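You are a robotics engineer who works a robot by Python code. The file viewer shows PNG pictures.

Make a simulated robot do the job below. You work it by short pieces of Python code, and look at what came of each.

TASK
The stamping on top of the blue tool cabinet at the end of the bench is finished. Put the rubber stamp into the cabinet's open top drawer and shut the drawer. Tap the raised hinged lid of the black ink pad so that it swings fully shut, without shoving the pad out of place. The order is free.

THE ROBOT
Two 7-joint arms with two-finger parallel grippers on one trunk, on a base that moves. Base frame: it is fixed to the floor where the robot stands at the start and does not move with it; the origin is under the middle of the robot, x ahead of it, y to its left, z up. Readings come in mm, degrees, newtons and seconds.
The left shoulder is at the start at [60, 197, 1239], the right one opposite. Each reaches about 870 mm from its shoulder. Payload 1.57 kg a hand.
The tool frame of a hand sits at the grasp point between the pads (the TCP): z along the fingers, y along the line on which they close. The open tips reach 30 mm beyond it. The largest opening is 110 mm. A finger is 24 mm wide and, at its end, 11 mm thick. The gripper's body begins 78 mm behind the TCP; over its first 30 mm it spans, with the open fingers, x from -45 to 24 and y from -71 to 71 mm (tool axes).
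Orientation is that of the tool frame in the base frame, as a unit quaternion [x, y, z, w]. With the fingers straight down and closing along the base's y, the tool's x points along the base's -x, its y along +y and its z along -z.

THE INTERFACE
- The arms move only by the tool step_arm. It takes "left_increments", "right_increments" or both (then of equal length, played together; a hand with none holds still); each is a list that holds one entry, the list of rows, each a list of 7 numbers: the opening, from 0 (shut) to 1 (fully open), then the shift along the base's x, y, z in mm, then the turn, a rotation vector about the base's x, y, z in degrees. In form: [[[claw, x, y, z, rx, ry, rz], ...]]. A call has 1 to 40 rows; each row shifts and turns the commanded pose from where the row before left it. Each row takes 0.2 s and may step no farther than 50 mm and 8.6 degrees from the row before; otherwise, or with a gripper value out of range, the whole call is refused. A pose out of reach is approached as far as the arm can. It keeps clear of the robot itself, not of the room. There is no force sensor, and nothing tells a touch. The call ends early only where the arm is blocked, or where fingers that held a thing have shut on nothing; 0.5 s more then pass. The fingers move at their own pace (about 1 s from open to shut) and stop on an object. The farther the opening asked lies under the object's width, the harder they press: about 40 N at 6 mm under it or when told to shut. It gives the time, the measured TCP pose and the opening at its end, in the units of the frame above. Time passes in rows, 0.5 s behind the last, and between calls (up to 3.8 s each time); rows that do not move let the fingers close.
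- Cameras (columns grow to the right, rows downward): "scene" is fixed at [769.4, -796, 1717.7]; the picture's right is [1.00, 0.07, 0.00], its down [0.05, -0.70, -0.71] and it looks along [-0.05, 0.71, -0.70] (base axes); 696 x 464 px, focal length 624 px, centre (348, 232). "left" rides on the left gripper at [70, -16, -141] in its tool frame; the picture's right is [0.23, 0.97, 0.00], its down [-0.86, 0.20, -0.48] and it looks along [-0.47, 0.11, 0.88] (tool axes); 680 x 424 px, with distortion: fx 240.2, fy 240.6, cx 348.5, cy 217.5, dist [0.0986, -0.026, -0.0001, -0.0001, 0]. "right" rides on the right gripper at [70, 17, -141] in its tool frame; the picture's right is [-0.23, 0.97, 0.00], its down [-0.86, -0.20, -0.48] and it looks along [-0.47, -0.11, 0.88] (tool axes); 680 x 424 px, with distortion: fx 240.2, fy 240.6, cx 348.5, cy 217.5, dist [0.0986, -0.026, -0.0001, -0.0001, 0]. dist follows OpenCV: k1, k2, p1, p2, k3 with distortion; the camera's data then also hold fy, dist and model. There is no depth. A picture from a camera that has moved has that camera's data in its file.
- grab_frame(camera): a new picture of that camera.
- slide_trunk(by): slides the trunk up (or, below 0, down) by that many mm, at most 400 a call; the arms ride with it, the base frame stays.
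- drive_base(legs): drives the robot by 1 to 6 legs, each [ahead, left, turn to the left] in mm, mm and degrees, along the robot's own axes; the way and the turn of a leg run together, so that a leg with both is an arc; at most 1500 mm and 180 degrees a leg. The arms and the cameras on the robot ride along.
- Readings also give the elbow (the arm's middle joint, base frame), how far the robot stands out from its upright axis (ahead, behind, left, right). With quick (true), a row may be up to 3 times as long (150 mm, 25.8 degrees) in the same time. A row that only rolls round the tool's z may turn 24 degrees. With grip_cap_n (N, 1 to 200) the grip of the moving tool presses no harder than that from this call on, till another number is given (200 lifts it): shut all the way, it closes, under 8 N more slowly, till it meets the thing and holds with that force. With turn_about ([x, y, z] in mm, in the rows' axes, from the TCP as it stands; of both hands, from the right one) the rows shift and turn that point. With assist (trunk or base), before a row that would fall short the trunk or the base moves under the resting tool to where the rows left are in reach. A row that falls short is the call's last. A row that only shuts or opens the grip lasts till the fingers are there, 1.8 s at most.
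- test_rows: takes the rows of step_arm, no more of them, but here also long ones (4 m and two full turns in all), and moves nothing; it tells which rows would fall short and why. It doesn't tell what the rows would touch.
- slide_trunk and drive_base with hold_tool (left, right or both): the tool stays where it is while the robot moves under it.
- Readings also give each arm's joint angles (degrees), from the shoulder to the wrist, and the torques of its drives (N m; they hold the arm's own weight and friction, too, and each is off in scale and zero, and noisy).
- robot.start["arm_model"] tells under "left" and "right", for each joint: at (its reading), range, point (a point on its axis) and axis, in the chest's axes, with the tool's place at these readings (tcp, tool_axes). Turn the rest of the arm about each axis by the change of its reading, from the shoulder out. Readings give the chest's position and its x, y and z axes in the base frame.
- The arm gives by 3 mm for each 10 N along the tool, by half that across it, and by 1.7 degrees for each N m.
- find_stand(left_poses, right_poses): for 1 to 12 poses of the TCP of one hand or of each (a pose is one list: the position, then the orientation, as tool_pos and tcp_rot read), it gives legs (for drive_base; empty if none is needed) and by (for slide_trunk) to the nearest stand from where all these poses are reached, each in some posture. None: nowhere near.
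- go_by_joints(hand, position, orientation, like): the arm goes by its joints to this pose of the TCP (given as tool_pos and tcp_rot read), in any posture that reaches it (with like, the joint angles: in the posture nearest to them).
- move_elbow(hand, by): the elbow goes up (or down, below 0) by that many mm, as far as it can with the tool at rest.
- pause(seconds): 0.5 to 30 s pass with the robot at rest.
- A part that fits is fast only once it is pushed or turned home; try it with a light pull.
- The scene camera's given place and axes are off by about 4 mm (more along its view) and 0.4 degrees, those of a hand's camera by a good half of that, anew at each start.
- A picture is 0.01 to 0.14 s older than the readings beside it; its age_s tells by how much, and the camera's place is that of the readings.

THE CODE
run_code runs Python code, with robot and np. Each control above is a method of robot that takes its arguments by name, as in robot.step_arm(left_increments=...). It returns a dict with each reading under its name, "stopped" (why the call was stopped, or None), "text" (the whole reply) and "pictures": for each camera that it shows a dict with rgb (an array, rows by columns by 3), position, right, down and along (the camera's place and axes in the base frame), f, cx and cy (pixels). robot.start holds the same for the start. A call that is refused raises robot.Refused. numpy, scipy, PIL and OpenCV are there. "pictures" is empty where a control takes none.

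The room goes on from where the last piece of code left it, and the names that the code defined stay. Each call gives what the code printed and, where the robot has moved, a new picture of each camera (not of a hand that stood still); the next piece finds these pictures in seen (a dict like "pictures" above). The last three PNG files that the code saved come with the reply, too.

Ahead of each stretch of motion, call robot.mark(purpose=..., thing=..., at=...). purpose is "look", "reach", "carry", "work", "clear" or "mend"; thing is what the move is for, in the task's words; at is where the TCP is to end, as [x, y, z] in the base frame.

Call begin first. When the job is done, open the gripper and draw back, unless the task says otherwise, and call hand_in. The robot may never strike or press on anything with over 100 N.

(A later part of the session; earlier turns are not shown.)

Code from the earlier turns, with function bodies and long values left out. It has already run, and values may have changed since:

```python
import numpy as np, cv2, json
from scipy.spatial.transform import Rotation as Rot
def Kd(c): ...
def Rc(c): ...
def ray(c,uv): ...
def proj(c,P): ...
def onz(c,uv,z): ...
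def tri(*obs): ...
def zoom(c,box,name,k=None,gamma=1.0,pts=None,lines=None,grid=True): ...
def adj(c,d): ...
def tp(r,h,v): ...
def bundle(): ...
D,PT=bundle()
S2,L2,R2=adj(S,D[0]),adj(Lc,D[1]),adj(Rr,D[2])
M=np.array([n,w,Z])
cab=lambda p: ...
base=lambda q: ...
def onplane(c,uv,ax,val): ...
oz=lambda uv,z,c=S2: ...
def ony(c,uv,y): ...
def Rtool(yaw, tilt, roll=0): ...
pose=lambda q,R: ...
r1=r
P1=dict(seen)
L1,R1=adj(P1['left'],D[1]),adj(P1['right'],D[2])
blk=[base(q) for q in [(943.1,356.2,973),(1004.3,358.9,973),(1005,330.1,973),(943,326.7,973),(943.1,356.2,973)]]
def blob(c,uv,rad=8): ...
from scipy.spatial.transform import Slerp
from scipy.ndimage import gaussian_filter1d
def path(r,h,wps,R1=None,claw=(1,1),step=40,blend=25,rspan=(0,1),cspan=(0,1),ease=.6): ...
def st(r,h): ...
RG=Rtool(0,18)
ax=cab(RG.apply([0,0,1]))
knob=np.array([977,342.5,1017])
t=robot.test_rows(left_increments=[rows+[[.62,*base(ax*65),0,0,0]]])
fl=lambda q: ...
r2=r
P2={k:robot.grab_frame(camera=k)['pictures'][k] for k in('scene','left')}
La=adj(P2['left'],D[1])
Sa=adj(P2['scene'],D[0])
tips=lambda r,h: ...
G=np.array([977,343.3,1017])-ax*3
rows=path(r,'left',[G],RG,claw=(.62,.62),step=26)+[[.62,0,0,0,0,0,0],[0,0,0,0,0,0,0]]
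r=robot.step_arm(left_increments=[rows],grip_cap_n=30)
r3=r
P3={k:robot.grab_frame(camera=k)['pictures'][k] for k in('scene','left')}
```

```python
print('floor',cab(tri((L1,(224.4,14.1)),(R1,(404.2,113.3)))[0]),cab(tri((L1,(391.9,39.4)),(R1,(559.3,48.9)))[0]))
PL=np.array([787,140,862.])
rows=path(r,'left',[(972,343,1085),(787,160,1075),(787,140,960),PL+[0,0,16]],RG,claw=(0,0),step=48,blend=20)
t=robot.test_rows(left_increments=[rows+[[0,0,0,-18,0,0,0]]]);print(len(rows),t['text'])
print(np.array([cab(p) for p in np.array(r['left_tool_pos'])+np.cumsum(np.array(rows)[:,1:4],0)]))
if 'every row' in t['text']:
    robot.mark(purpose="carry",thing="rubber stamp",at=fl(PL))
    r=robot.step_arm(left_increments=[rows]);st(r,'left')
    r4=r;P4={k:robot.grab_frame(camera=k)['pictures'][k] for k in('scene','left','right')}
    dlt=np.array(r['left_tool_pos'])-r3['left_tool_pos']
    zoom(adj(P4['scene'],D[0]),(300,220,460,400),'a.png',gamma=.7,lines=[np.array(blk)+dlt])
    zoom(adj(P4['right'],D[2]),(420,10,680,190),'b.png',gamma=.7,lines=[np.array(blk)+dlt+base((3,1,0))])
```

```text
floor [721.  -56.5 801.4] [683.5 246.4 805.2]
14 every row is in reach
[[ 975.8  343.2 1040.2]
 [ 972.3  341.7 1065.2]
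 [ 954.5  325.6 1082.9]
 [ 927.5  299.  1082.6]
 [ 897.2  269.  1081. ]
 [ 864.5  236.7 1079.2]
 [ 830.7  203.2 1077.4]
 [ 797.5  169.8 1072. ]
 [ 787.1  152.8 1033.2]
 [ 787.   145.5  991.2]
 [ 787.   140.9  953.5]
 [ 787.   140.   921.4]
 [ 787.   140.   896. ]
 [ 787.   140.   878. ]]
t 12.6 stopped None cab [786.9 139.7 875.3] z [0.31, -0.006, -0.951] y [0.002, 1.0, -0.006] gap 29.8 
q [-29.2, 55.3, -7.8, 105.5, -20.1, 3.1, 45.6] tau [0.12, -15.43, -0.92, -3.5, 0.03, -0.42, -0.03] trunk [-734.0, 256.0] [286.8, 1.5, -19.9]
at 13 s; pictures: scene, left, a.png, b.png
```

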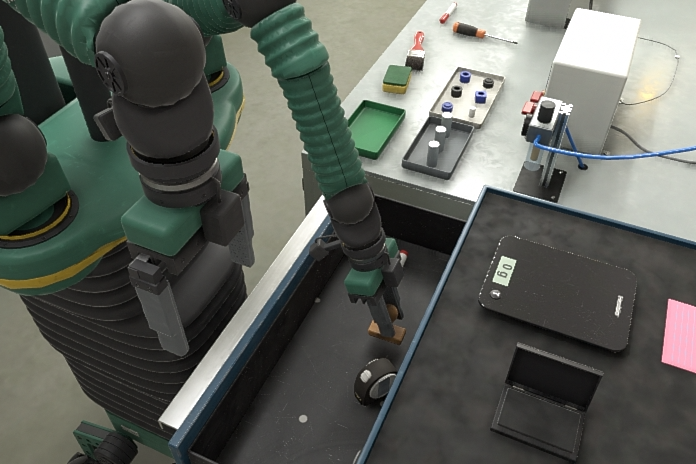

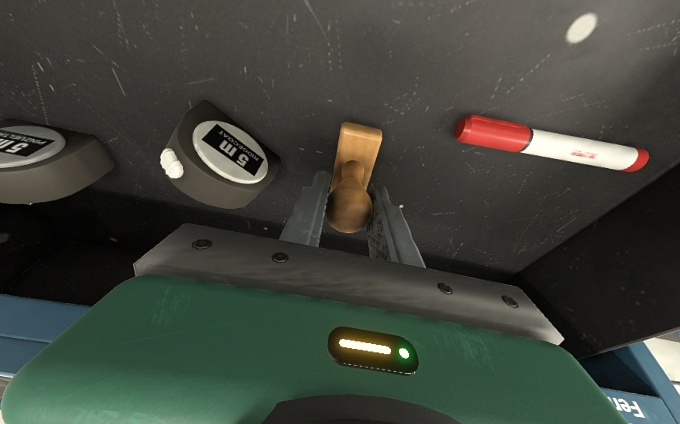

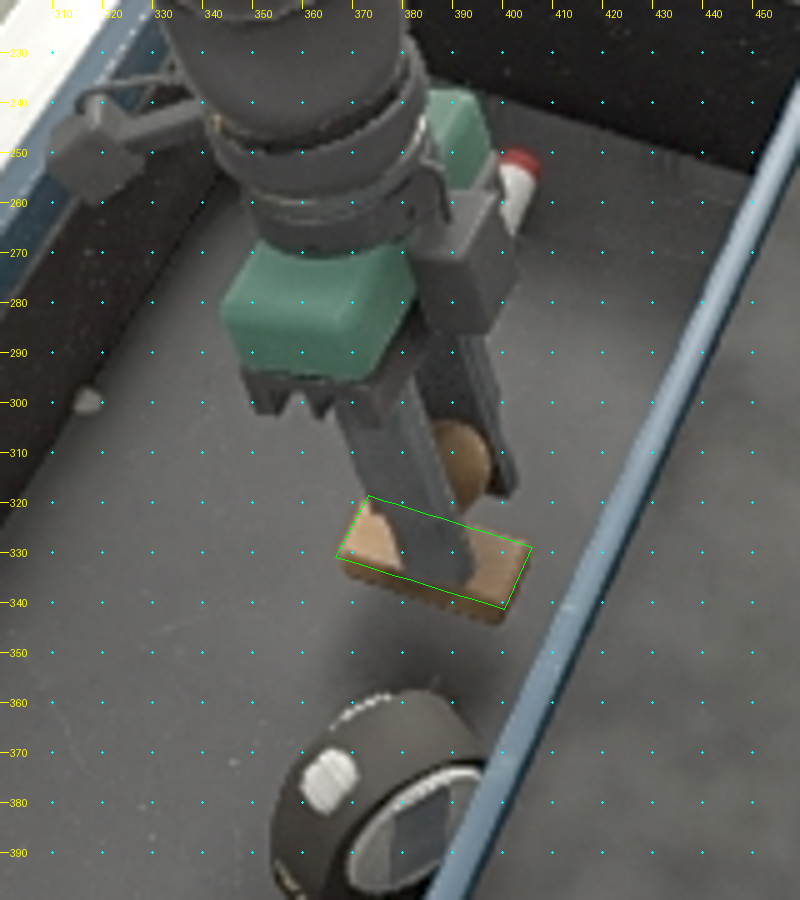

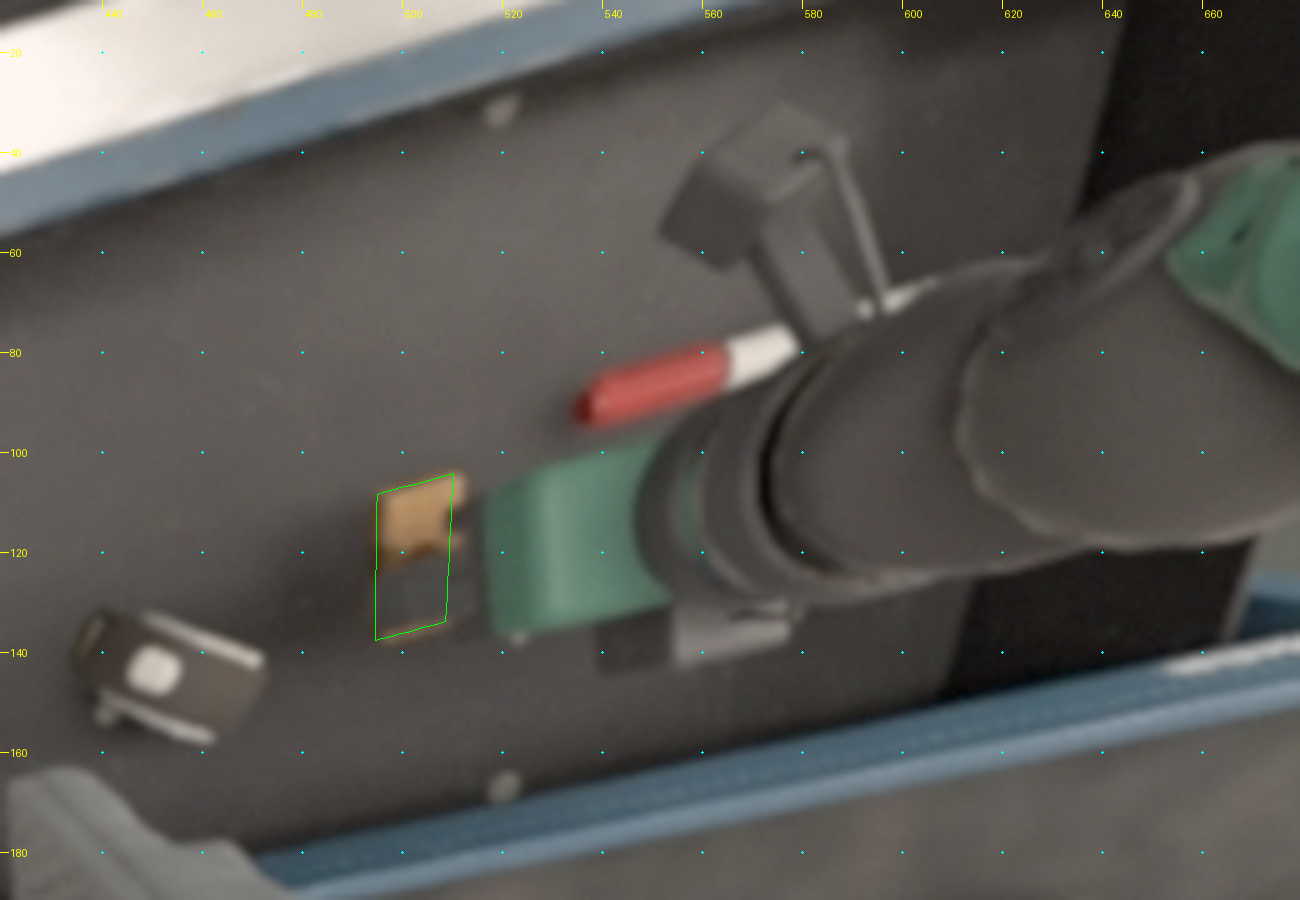

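```python
L4=adj(P4['left'],D[1]);L3=adj(P3['left'],D[1])
b=blob(L4,(581,27),22);b2=blob(L4,(401,206),4);b1=blob(L1,(351,123),5);print(b,b2,b1)
for o in([(L4,b),(L1,(391.9,39.4))],[(L4,b),(R1,(559.3,48.9))],[(L4,b2),(L1,b1)],[(L4,b2),(R1,(523.3,137))],[(L4,b2),(L1,b1),(R1,(523.3,137))]):
    p,e=tri(*o);print(cab(p),e)
for rr,c in((r1,P1['left']),(r2,P2['left']),(r3,P3['left']),(r4,P4['left'])):
    R=Rot.from_quat(rr['left_tcp_rot']);print(R.inv().apply(c['position']-np.array(rr['left_tool_pos'])),cab(c['position']))
# plane sweep for mat height
def ortho(c,ur,vr,z,res=1.):
    U,V=np.meshgrid(np.arange(*ur,res),np.arange(*vr,res),indexing='ij')
    Pw=np.stack([U,V,np.full_like(U,z)],-1).reshape(-1,3)@M
    uv=proj(c,Pw).reshape(*U.shape,2).astype(np.float32)
    return cv2.remap(c['rgb'],uv[...,0],uv[...,1],cv2.INTER_LINEAR)
def hp(a):
    a=np.log(a.astype(np.float32).mean(2)+5);a=cv2.GaussianBlur(a,(0,0),1.5)-cv2.GaussianBlur(a,(0,0),8);return (a-a.mean())/a.std()
for z in range(950,968,2):
    print(z,[round(float((hp(ortho(a,(875,925),(300,405),z))*hp(ortho(b_,(875,925),(300,405),z))).mean()),3) for a,b_ in((La,L1),(L3,L1),(La,S2),(L3,S2))])
print('lid',[ (cab(p),e) for p,e in [tri((La,(44,223)),(S2,(603.7,371.3))),tri((La,(35.5,224)),(S2,(602.3,375.5)))]],onplane(La,(85.5,179.5),0,1108),onplane(La,(20,88),0,999))
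```

```text
[581.3  27.7] [400.8 205.9] [349.7 123.3]
[682.1 247.4 796.7] [[-0.3, 0.2], [0.1, -0.1]]
[679.3 203.1 866.6] [[3.3, -1.4], [-0.5, 0.5]]
[841.2 202.4 796.4] [[-0.1, 0.0], [0.0, -0.0]]
[842.  204.  797.2] [[1.1, 1.3], [-0.9, -0.2]]
[841.  202.8 799. ] [[0.6, 1.6], [0.2, 0.1], [-0.9, -0.4]]
[  71.5  -16.9 -138.8] [ 769.3  182.6 1376.3]
[  71.1  -16.8 -140.5] [ 838.8  327.2 1196.3]
[  72.3  -16.9 -139.6] [ 865.5  325.5 1132.4]
[  70.5  -17.1 -141.4] [676.  123.4 988. ]
950 [0.419, 0.25, 0.161, -0.037]
952 [0.422, 0.236, 0.168, -0.028]
954 [0.416, 0.219, 0.16, -0.017]
956 [0.41, 0.203, 0.141, -0.004]
958 [0.402, 0.184, 0.115, 0.009]
960 [0.386, 0.166, 0.069, 0.022]
962 [0.366, 0.15, 0.037, 0.036]
964 [0.349, 0.132, 0.02, 0.051]
966 [0.326, 0.116, 0.032, 0.065]
lid [(array([1107.6,   44.9, 1034.6]), [[0.1, 0.1], [-0.1, 0.0]]), (array([1107.7,   37.8, 1036.1]), [[-0.7, -1.1], [1.0, -0.4]])] [1108.    31.9  963.9] [999.   30.8 963.3]
at 13 s; pictures: none, as the robot has not moved
```

```python
robot.mark(purpose="carry",thing="rubber stamp",at=fl((787,140,859.5)))
r=robot.step_arm(left_increments=[[[0,0,0,-9,0,0,0],[0,0,0,-5,0,0,0],[0,0,0,-2,0,0,0],[0,0,0,0,0,0,0],[.55,0,0,0,0,0,0]]]);st(r,'left')
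r5=r;P5={k:robot.grab_frame(camera=k)['pictures'][k] for k in('scene','left')}
zoom(P5['scene'],(300,220,460,400),'a.png',gamma=.7)
zoom(S2,(150,400,200,460),'b.png',gamma=.7)
print('handle lip',onplane(S2,(162.5,429),1,-203.2))
print('front bottom',onplane(L2,(366,196),0,608.7),onplane(R2,(304,159),0,608.7))
print('cab face',onplane(L4,(640,385),0,858),onplane(L4,(20,300),0,858))
```

```text
t 14.0 stopped None cab [786.2 141.  860.7] z [0.309, -0.004, -0.951] y [0.001, 1.0, -0.004] gap 60.9 
q [-29.5, 57.9, -8.3, 104.2, -19.8, 1.8, 45.7] tau [-0.26, -15.59, -0.64, -2.85, 0.0, -0.25, 0.01] trunk [-734.0, 256.0] [286.8, 1.6, -19.9]
handle lip [ 576.5 -203.2  903. ]
front bottom [608.7 401.5 855.1] [ 608.7 -225.7  793.4]
cab face [858.  388.9 925. ] [858.  -37.2 932.5]
at 14 s; pictures: scene, left, a.png, b.png
```

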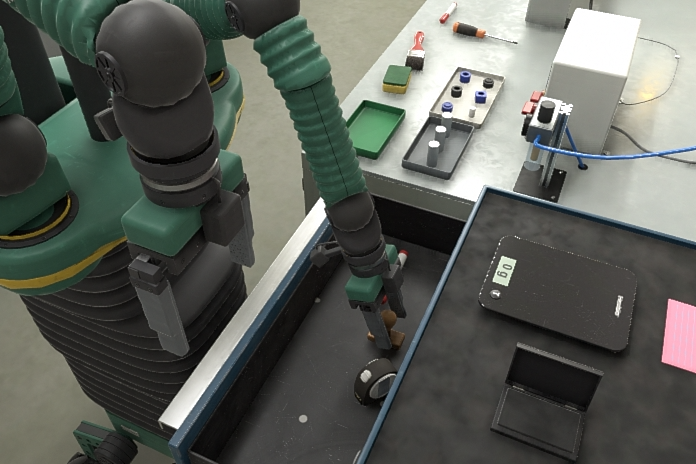

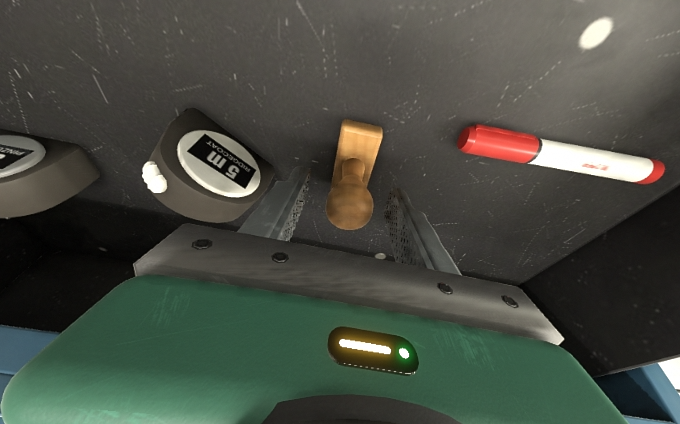

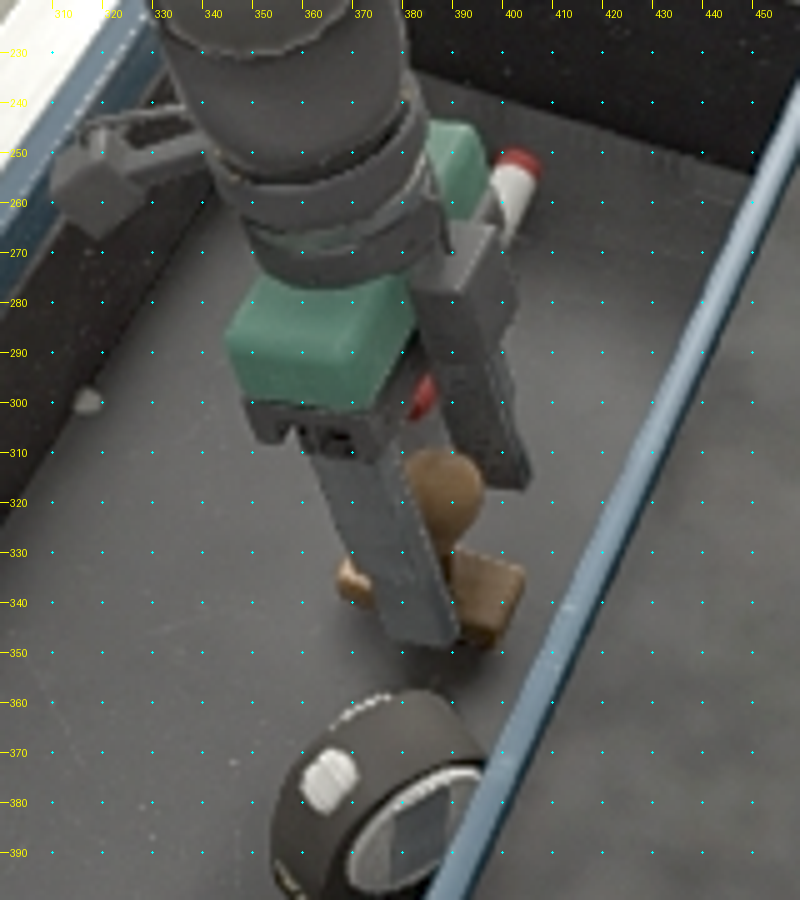

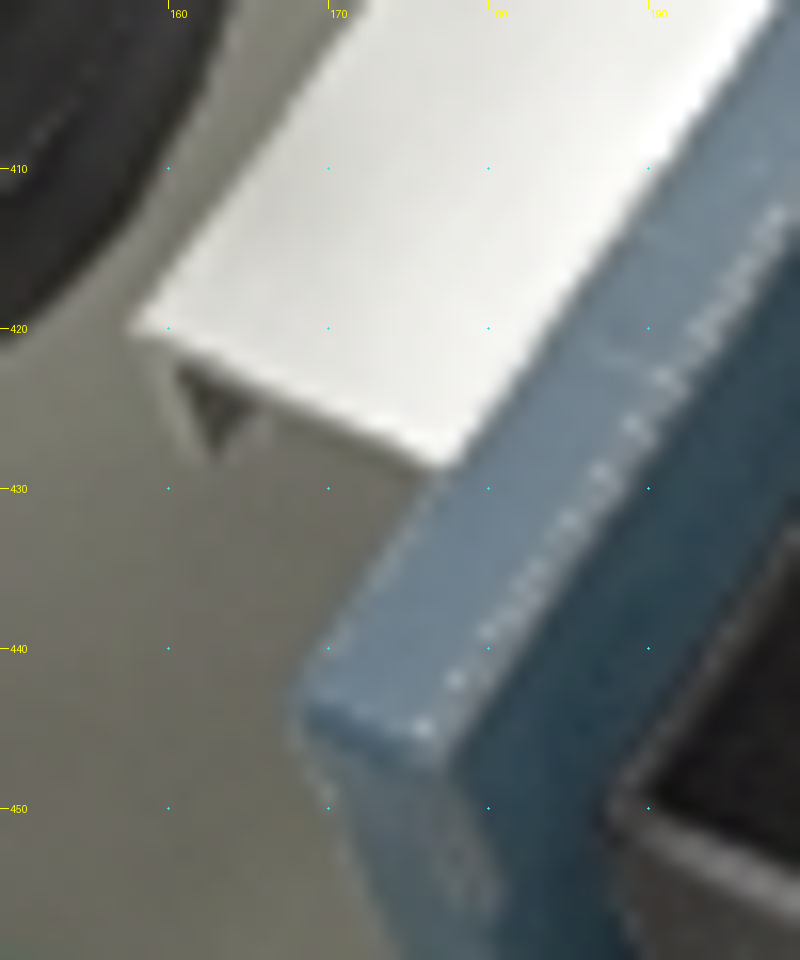

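```python
S5=adj(P5['scene'],D[0])
zoom(S5,(0,30,350,430),'a.png',gamma=.65,lines=[[base((329,-99,z)) for z in(1000,1239)],[base((329,296,z)) for z in(1000,1239)],[base((u,98,1000)) for u in(269,520)],[base((u,98,1060)) for u in(269,520)]],pts=[base((329,v,z)) for z in(1000,1050,1100,1150) for v in(-99,296)]+[base((u,98,z)) for z in(1000,1060) for u in(400,450,500)])
print([onplane(S5,uv,2,1020) for uv in[(0,277),(50,275),(100,257),(127,243),(236,122),(241,105)]])
print([onz(S2,uv,1020) for uv in[(0,197),(24,176)]])
for nm,Rp,v in (('t4',Rtool(0,4),140),('t4 v200',Rtool(0,4),200),('t18',Rtool(0,18),140),('roll',Rtool(0,4,45),140)):
    rows=path(r,'left',[(750,141,1000),(548,v,1000),(548,v,937)],Rp,claw=(.55,0),step=48,blend=15,rspan=(.25,.75),cspan=(.25,.7))
    t=robot.test_rows(left_increments=[rows+[[0,*base((262,0,0)),0,0,0]]]);print(nm,len(rows),t['text'])
```

```text
[array([ 269.5, -141.7, 1020. ]), array([ 334.4, -108.4, 1020. ]), array([ 377.9,  -48.8, 1020. ]), array([ 396.5,   -7.7, 1020. ]), array([ 380. ,  343.9, 1020. ]), array([ 358.2,  398.8, 1020. ])]
[array([ 121.1,  -51.3, 1020. ]), array([ 136.9,    5.5, 1020. ])]
t4 11 every row is in reach
t4 v200 12 left hand would fall short: row 10, 11, 12 (row 10: joint 4 at its end (1 is at the shoulder); short by 27.0 mm and 0.0 degrees; another posture of the arm reaches the last pose; with assist the robot looks for a place from which the rows are in reach)
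t18 11 left hand would fall short: row 8, 9, 10, 11 (row 8: joint 4 at its end (1 is at the shoulder); short by 12.0 mm and 0.0 degrees; another posture of the arm reaches the last pose; with assist the robot looks for a place from which the rows are in reach)
roll 16 every row is in reach
at 14 s; pictures: scene, a.png
```

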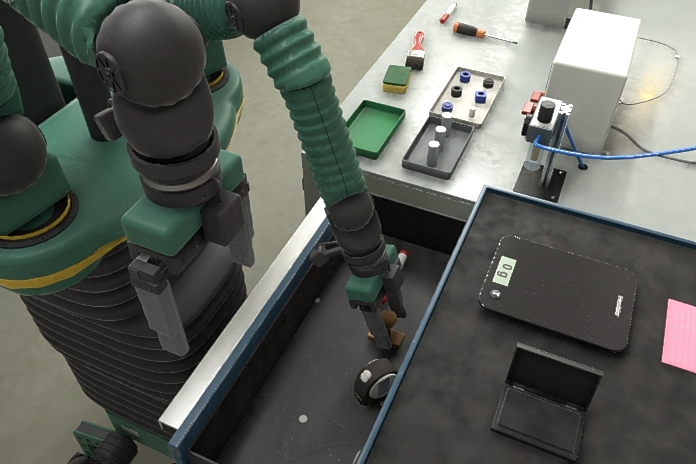

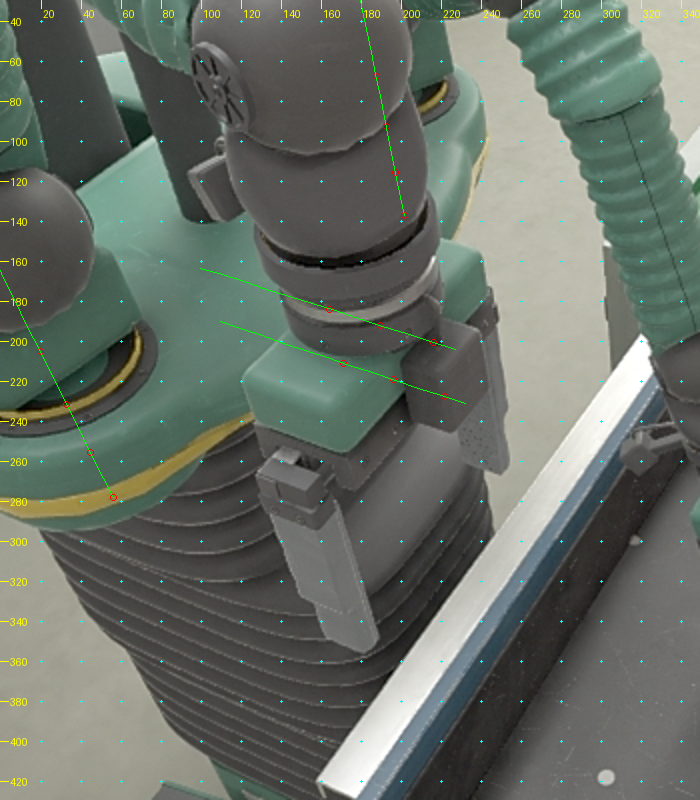

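```python
LU=np.array([715,140,1005.])
rowsL=path(r,'left',[(762,141,935),LU],RG,claw=(.55,.55),step=46,blend=15)
RT=Rtool(0,42);T0=np.array([1042,80,1050.])
rowsR=path(r,'right',[(1005,80,1110),T0],RT,claw=(1,0),step=48,blend=18,rspan=(0,.85),cspan=(0,.5))
t=robot.test_rows(right_increments=[rowsR+[[0,*base((0,-110,0)),0,0,0],[0,*base((-40,-40,80)),0,0,0]]]);print(len(rowsR),t['text'])
robot.mark(purpose="clear",thing="rubber stamp",at=fl(LU))
r=robot.step_arm(left_increments=[rowsL]);st(r,'left')
t=robot.test_rows(right_increments=[rowsR+[[0,*base((0,-110,0)),0,0,0],[0,*base((-40,-40,80)),0,0,0]]]);print(len(rowsR),t['text'])
P6={k:robot.grab_frame(camera=k)['pictures'][k] for k in('scene','left')}
if 'every row' in t['text']:
    robot.mark(purpose="reach",thing="raised hinged lid of the black ink pad",at=fl(T0))
    r=robot.step_arm(right_increments=[rowsR]);st(r,'right')
    r7=r;P7={k:robot.grab_frame(camera=k)['pictures'][k] for k in('scene','left','right')}
    lid=[base(q) for q in[(999,31.5,963.5),(1108,31.5,963.5),(1108,45,1034.6),(999,45,1034.6),(999,31.5,963.5)]]
    zoom(adj(P7['right'],D[2]),(180,40,480,280),'a.png',gamma=.6,lines=[lid])
    zoom(P7['left'],(0,0,680,424),'b.png',k=2,gamma=.8,grid=False)
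```

```text
14 every row is in reach
t 15.9 stopped None cab [ 714.5  140.2 1005. ] z [0.309, -0.005, -0.951] y [0.003, 1.0, -0.004] gap 60.9 
q [-29.2, 27.5, -2.1, 125.8, -34.3, 12.5, 60.1] tau [0.03, -11.01, 0.65, -3.9, 0.09, -0.14, -0.03] trunk [-734.0, 256.0] [286.7, 1.6, -19.9]
14 every row is in reach
t 19.8 stopped None cab [1043.3   81.4 1052.8] z [0.667, -0.006, -0.745] y [0.003, 1.0, -0.005] gap 0.0 
q [-23.1, 61.3, -10.9, 59.1, -13.0, 20.9, 31.8] tau [1.05, -19.62, -0.57, -6.08, -0.22, -0.83, 0.05] trunk [-734.0, 256.0] [286.8, 1.6, -19.9]
at 20 s; pictures: scene, right, left, a.png, b.png
```

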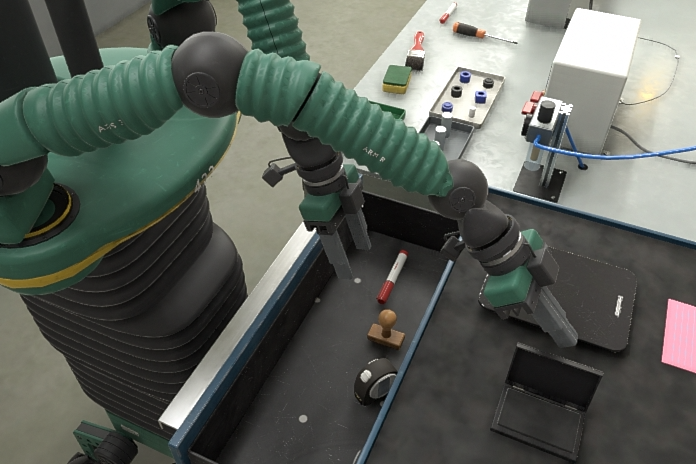

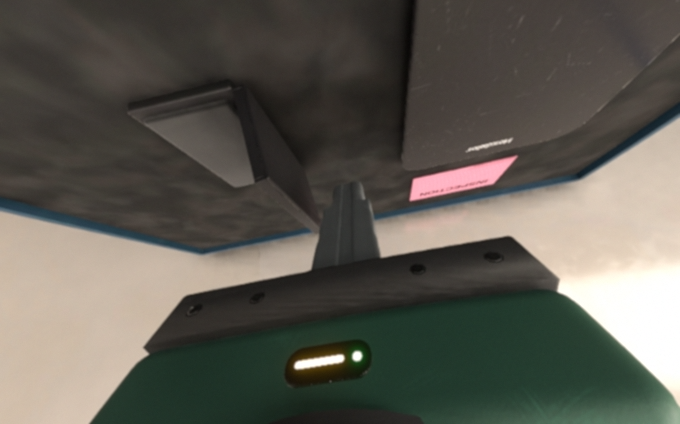

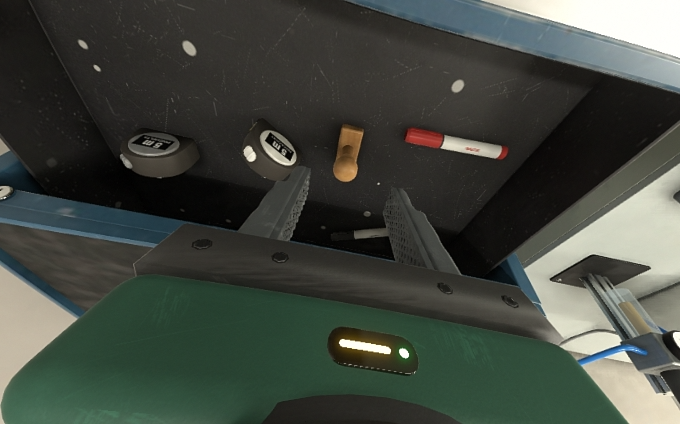

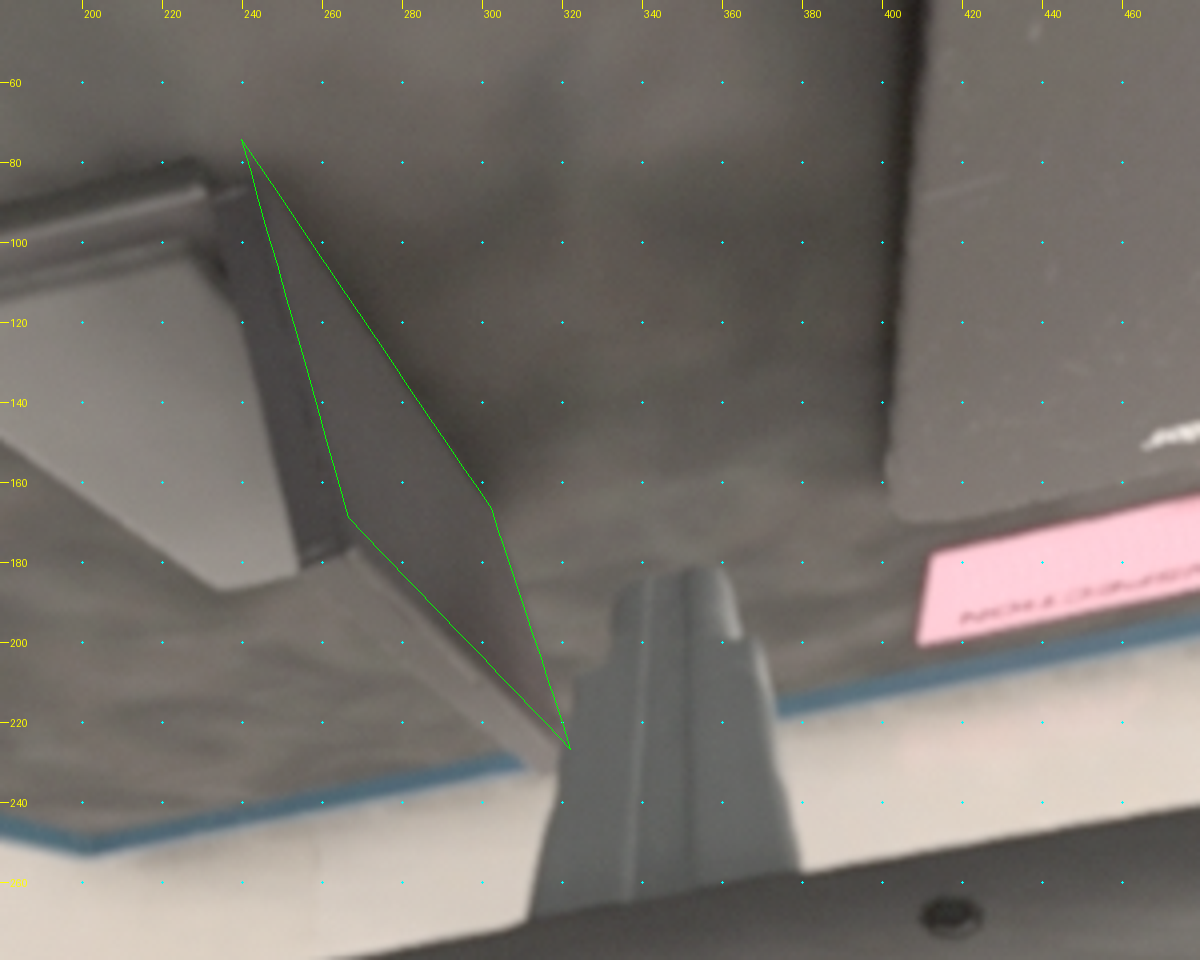

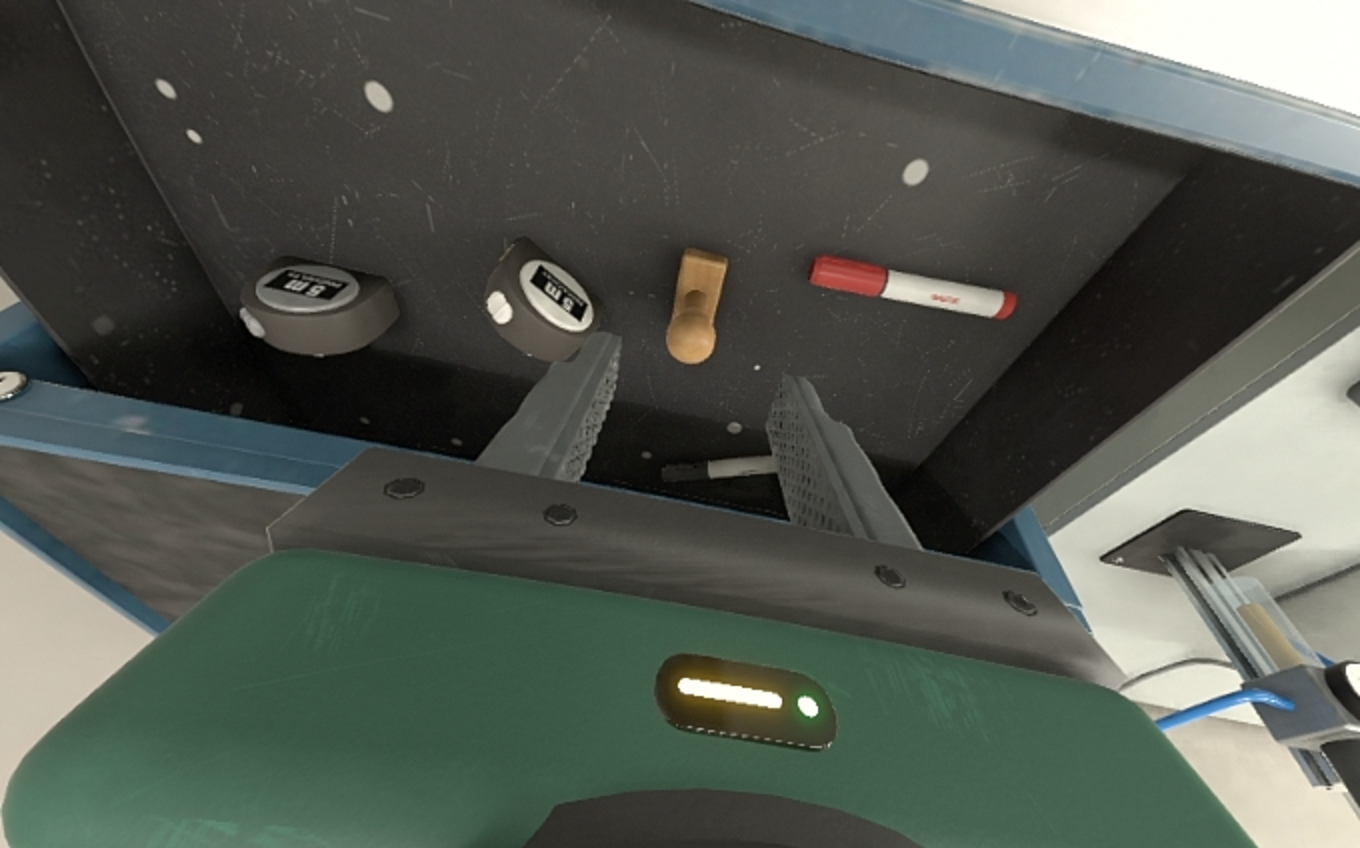

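```python
robot.mark(purpose="work",thing="raised hinged lid of the black ink pad",at=fl((1042,-8,1052)))
rows=[[0,*fl((0,dv,dz)),0,0,0] for dv,dz in[(-16,-1),(-20,0),(-20,0),(-20,0),(-12,3)]]
r=robot.step_arm(right_increments=[rows]);st(r,'right')
r8=r;P8={k:robot.grab_frame(camera=k)['pictures'][k] for k in('scene','right')}
case=[base(q) for q in[(997,-49,967),(1105.5,-49,967),(1106,22.5,967),(997.5,22,967),(997,-49,967)]]
zoom(adj(P8['scene'],D[0]),(470,330,620,464),'a.png',gamma=.55,lines=[case])
zoom(P8['right'],(230,20,470,220),'b.png',gamma=.6)
```

```text
t 21.2 stopped None cab [1041.2   -6.5 1055.1] z [0.668, -0.003, -0.744] y [0.002, 1.0, -0.003] gap 0.0 
q [-11.8, 56.2, -4.6, 68.1, -13.3, 14.7, 22.2] tau [1.31, -19.43, -0.08, -5.75, -0.15, -1.04, 0.05] trunk [-734.0, 256.0] [286.8, 1.6, -19.9]
at 21 s; pictures: scene, right, a.png, b.png
```

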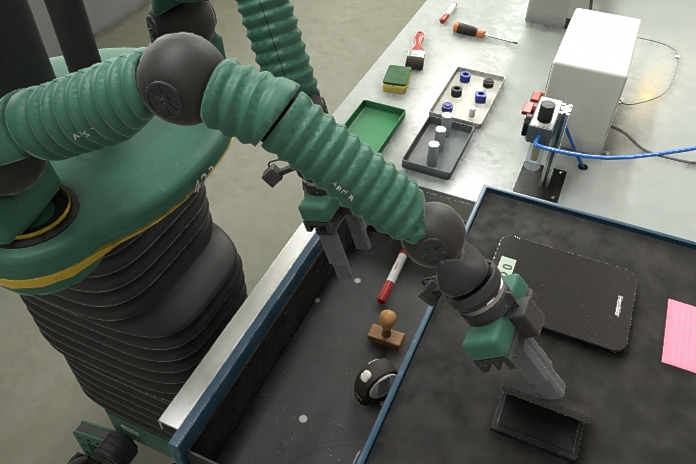

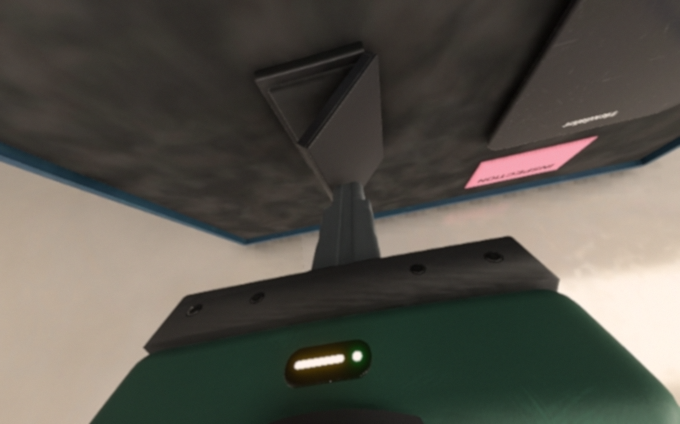

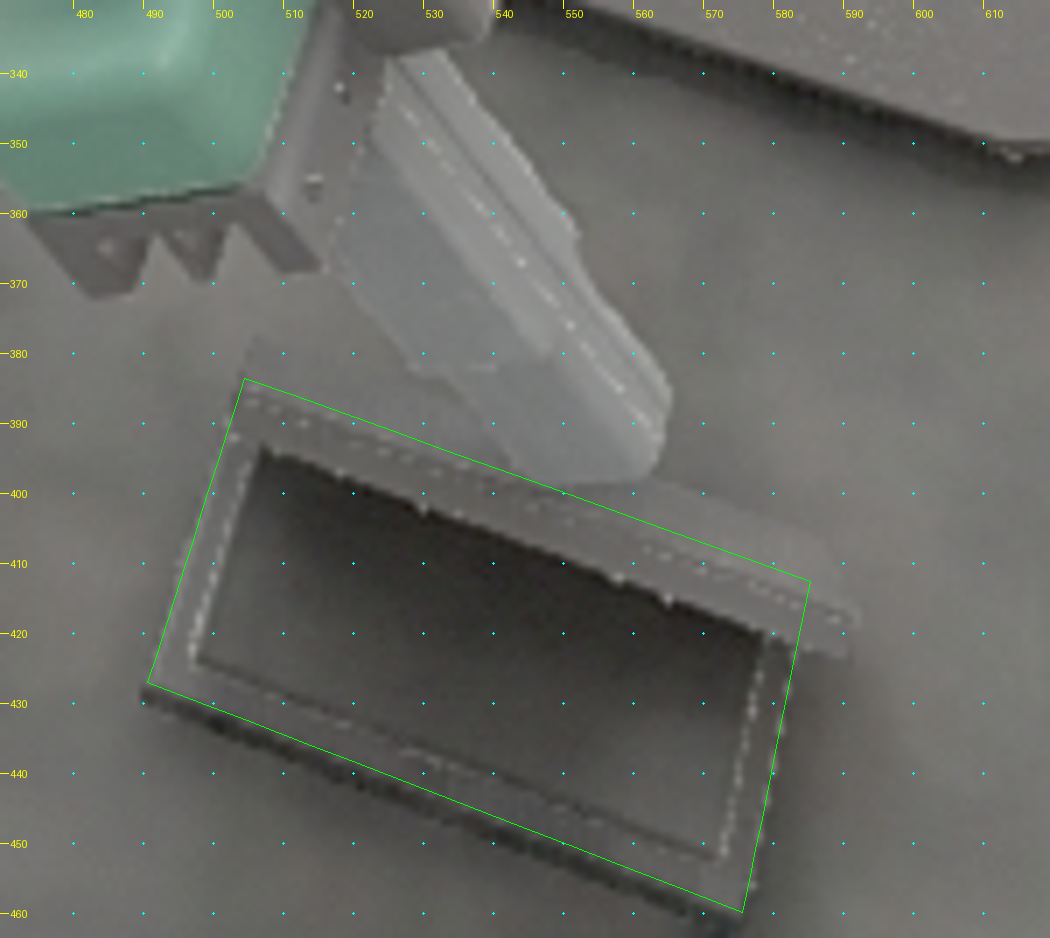

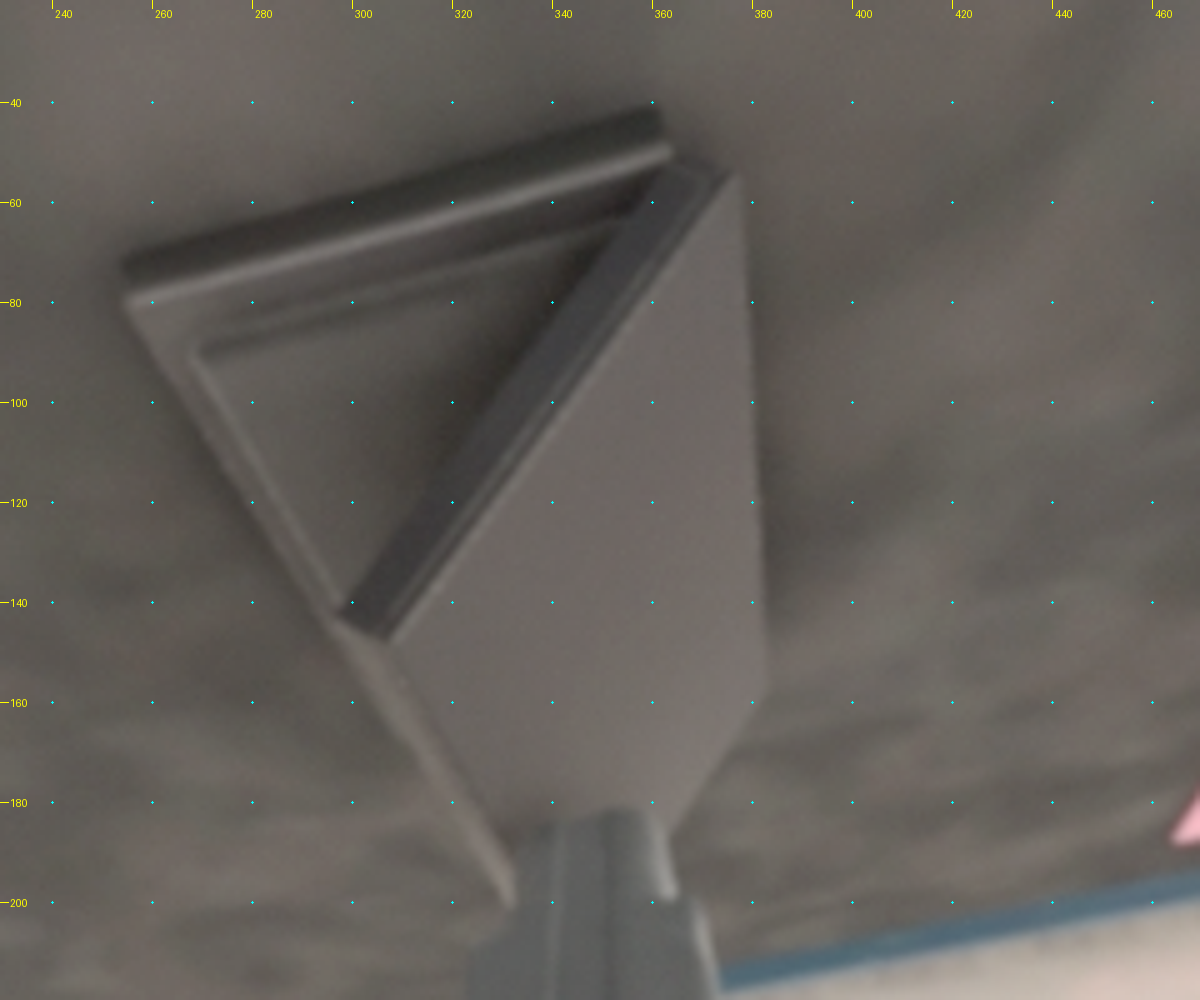

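```python
g=robot.grab_frame(camera='right');print(g['text'][:300])
P9={k:robot.grab_frame(camera=k)['pictures'][k] for k in('scene','right')}
R8=adj(P8['right'],D[2]);R7=adj(P7['right'],D[2])
for nm,o in dict(case_hinge_top=[(R8,(364,49.5)),(R7,(231,86.5))],case_front_top=[(R8,(254.5,80)),(R7,(127,111)),(S2,(490.5,427))],felt=[(R8,(268,91.5)),(S2,(497,423))],lidcorner=[(R8,(296.5,143)),(S2,(506.5,393.3))],card=[(R8,(465.5,188)),(S2,(661,361))]).items():
    p,e=tri(*o);print(nm,cab(p),e)
for u in (999,1002):
  print([onplane(R8,uv,0,u) for uv in[(364,49.5),(361,40.5),(254.5,80),(254,71.5),(377,53.5),(307.5,148.5),(296.5,143)]])
print('tip',cab(tp(r,'right',(12,0,30))),proj(R8,[tp(r,'right',(12,y,30)) for y in(-11,0,11)]),proj(S2,[tp(r,'right',(x,-11,30)) for x in(12,-12)]))
zoom(P9['right'],(230,20,470,220),'b.png',gamma=.6)
```

```text
taken
case_hinge_top [1004.2   22.5  966.1] [[-0.3, -1.9], [0.8, 1.7]]
case_front_top [1000.   -48.1  968.8] [[-1.8, -4.7], [-4.5, -0.1], [2.8, -0.4]]
felt [1004.7  -43.3  975.8] [[-3.6, -2.8], [1.7, -0.8]]
lidcorner [1003.4  -26.9 1021.4] [[-1.5, -1.0], [0.6, -0.4]]
card [1182.1  121.1  999.9] [[-0.5, -0.2], [0.1, -0.4]]
[array([999. ,  21.8, 974.5]), array([999. ,  21.3, 967.1]), array([999. , -46.5, 974.3]), array([999. , -46.5, 967.4]), array([999. ,  28.4, 980.2]), array([ 999. ,  -18.9, 1031. ]), array([ 999. ,  -24.6, 1025.9])]
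[array([1002. ,   22.2,  970.5]), array([1002. ,   21.6,  963. ]), array([1002. ,  -48.1,  970.3]), array([1002. ,  -48.1,  963.3]), array([1002. ,   28.9,  976.5]), array([1002. ,  -19.7, 1028.7]), array([1002. ,  -25.6, 1023.4])]
tip [1052.3   -6.6 1024.8] [[331.9 183. ]
 [346.  179.8]
 [360.4 176.5]] [[548.2 399.6]
 [566.  398.1]]
at 21 s; pictures: b.png
```

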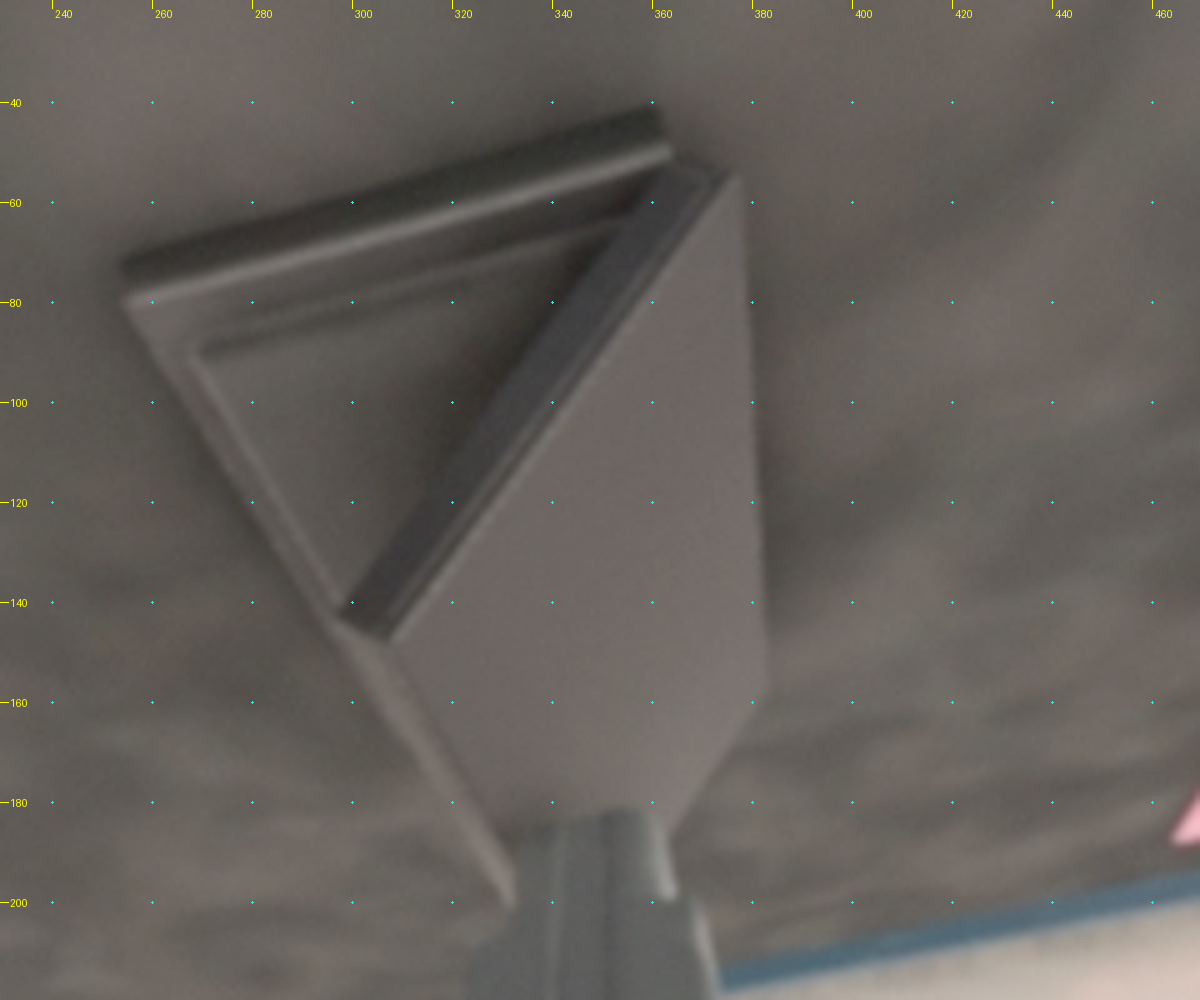

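```python
e=np.array([0,.25,.53,.78,.93,1]);ph=np.radians(54.5+(5.3-54.5)*e);rad=68.8+(65-68.8)*e
A=np.c_[np.zeros(6),-rad*np.cos(ph),rad*np.sin(ph)];print(A[-1]-A[0])
rows=[[0,*fl(d),0,0,0] for d in np.diff(A,axis=0)]
robot.mark(purpose="work",thing="raised hinged lid of the black ink pad",at=fl(cab(r['right_tool_pos'])+A[-1]-A[0]))
r=robot.step_arm(right_increments=[rows]);st(r,'right')
r9=r;P9={k:robot.grab_frame(camera=k)['pictures'][k] for k in('scene','right')}
zoom(adj(P9['scene'],D[0]),(470,330,620,464),'a.png',gamma=.55,lines=[case])
zoom(P9['right'],(240,0,520,220),'b.png',gamma=.6)
```

```text
[  0.  -24.8 -50. ]
t 22.4 stopped None cab [1043.   -30.5 1007.8] z [0.672, -0.0, -0.74] y [-0.0, 1.0, -0.0] gap 0.0 
q [-8.9, 61.0, -4.1, 68.5, -13.4, 8.8, 20.7] tau [0.41, -16.34, -0.38, -3.58, -0.04, 0.09, 0.05] trunk [-734.0, 256.0] [286.8, 1.5, -19.9]
at 22 s; pictures: scene, right, a.png, b.png
```

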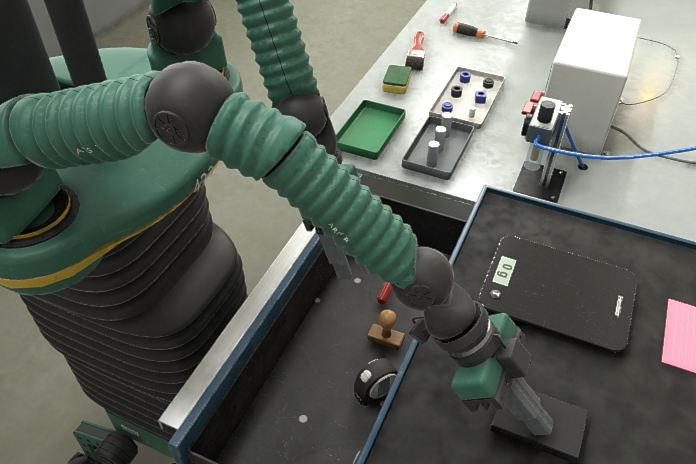

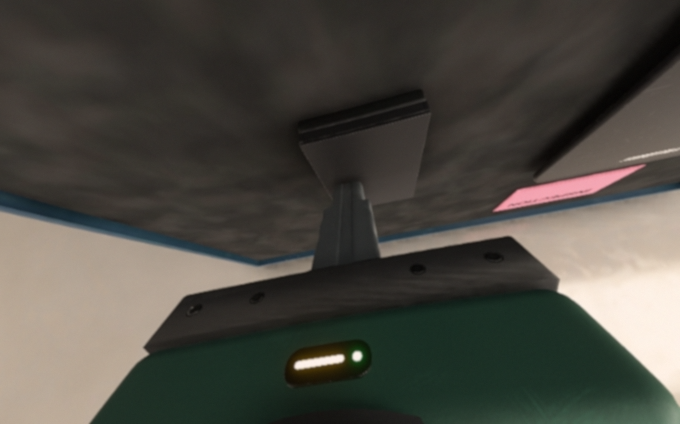

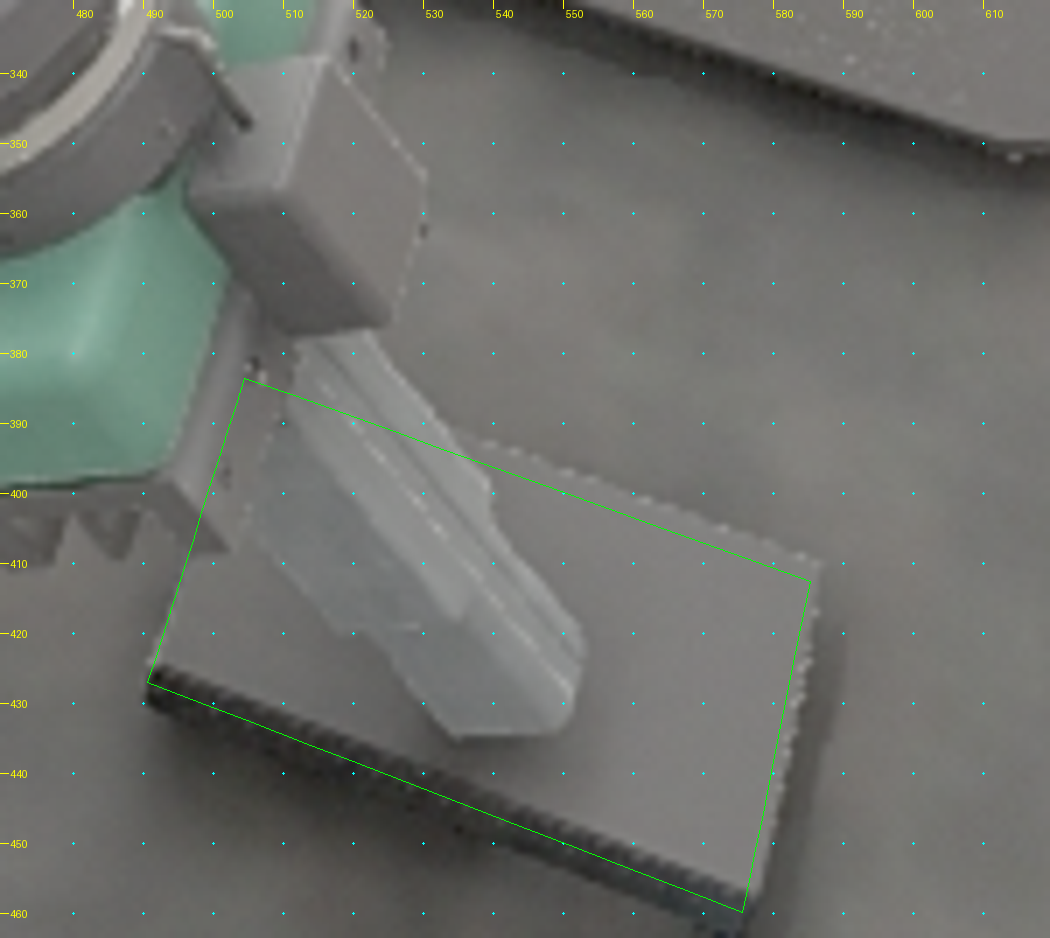

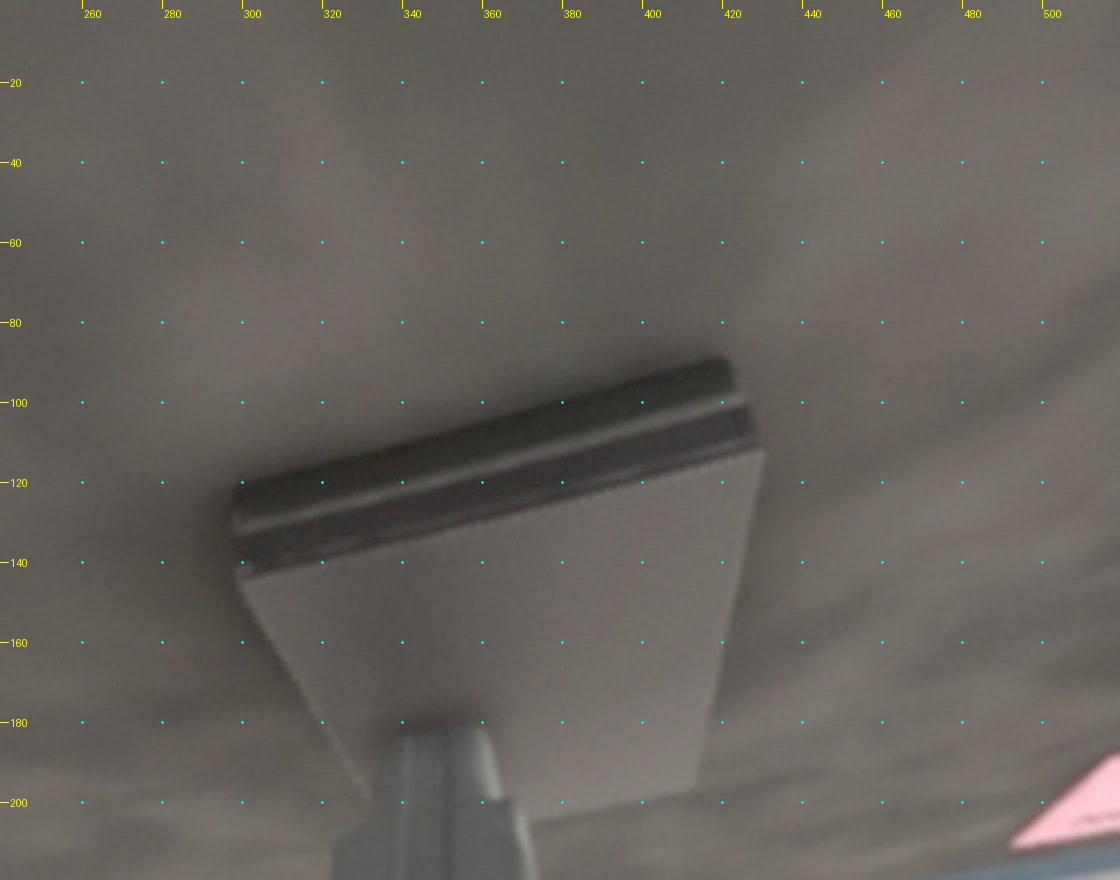

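```python
RC=np.array([950,-130,1130.])
rows=path(r,'right',[(1037,-32,1055),RC],Rtool(0,32),claw=(0,1),step=46,blend=12,rspan=(.2,1),cspan=(.2,.8))
robot.mark(purpose="clear",thing="lid of the black ink pad",at=fl(RC))
r=robot.step_arm(right_increments=[rows]);st(r,'right')
P10={k:robot.grab_frame(camera=k)['pictures'][k] for k in('scene','right')}
zoom(adj(P10['scene'],D[0]),(470,330,620,464),'a.png',gamma=.55,lines=[case])
zoom(P10['right'],(380,40,600,200),'b.png',gamma=.6)
```

```text
t 24.2 stopped None cab [ 949.8 -131.2 1126.2] z [0.523, 0.0, -0.852] y [0.003, 1.0, 0.002] gap 110.1 
q [12.7, 36.2, 12.1, 86.7, -10.1, 26.2, 3.0] tau [0.12, -15.19, 1.44, -6.04, -0.12, -0.73, 0.09] trunk [-734.0, 256.0] [286.7, 1.6, -19.9]
at 24 s; pictures: scene, right, a.png, b.png
```

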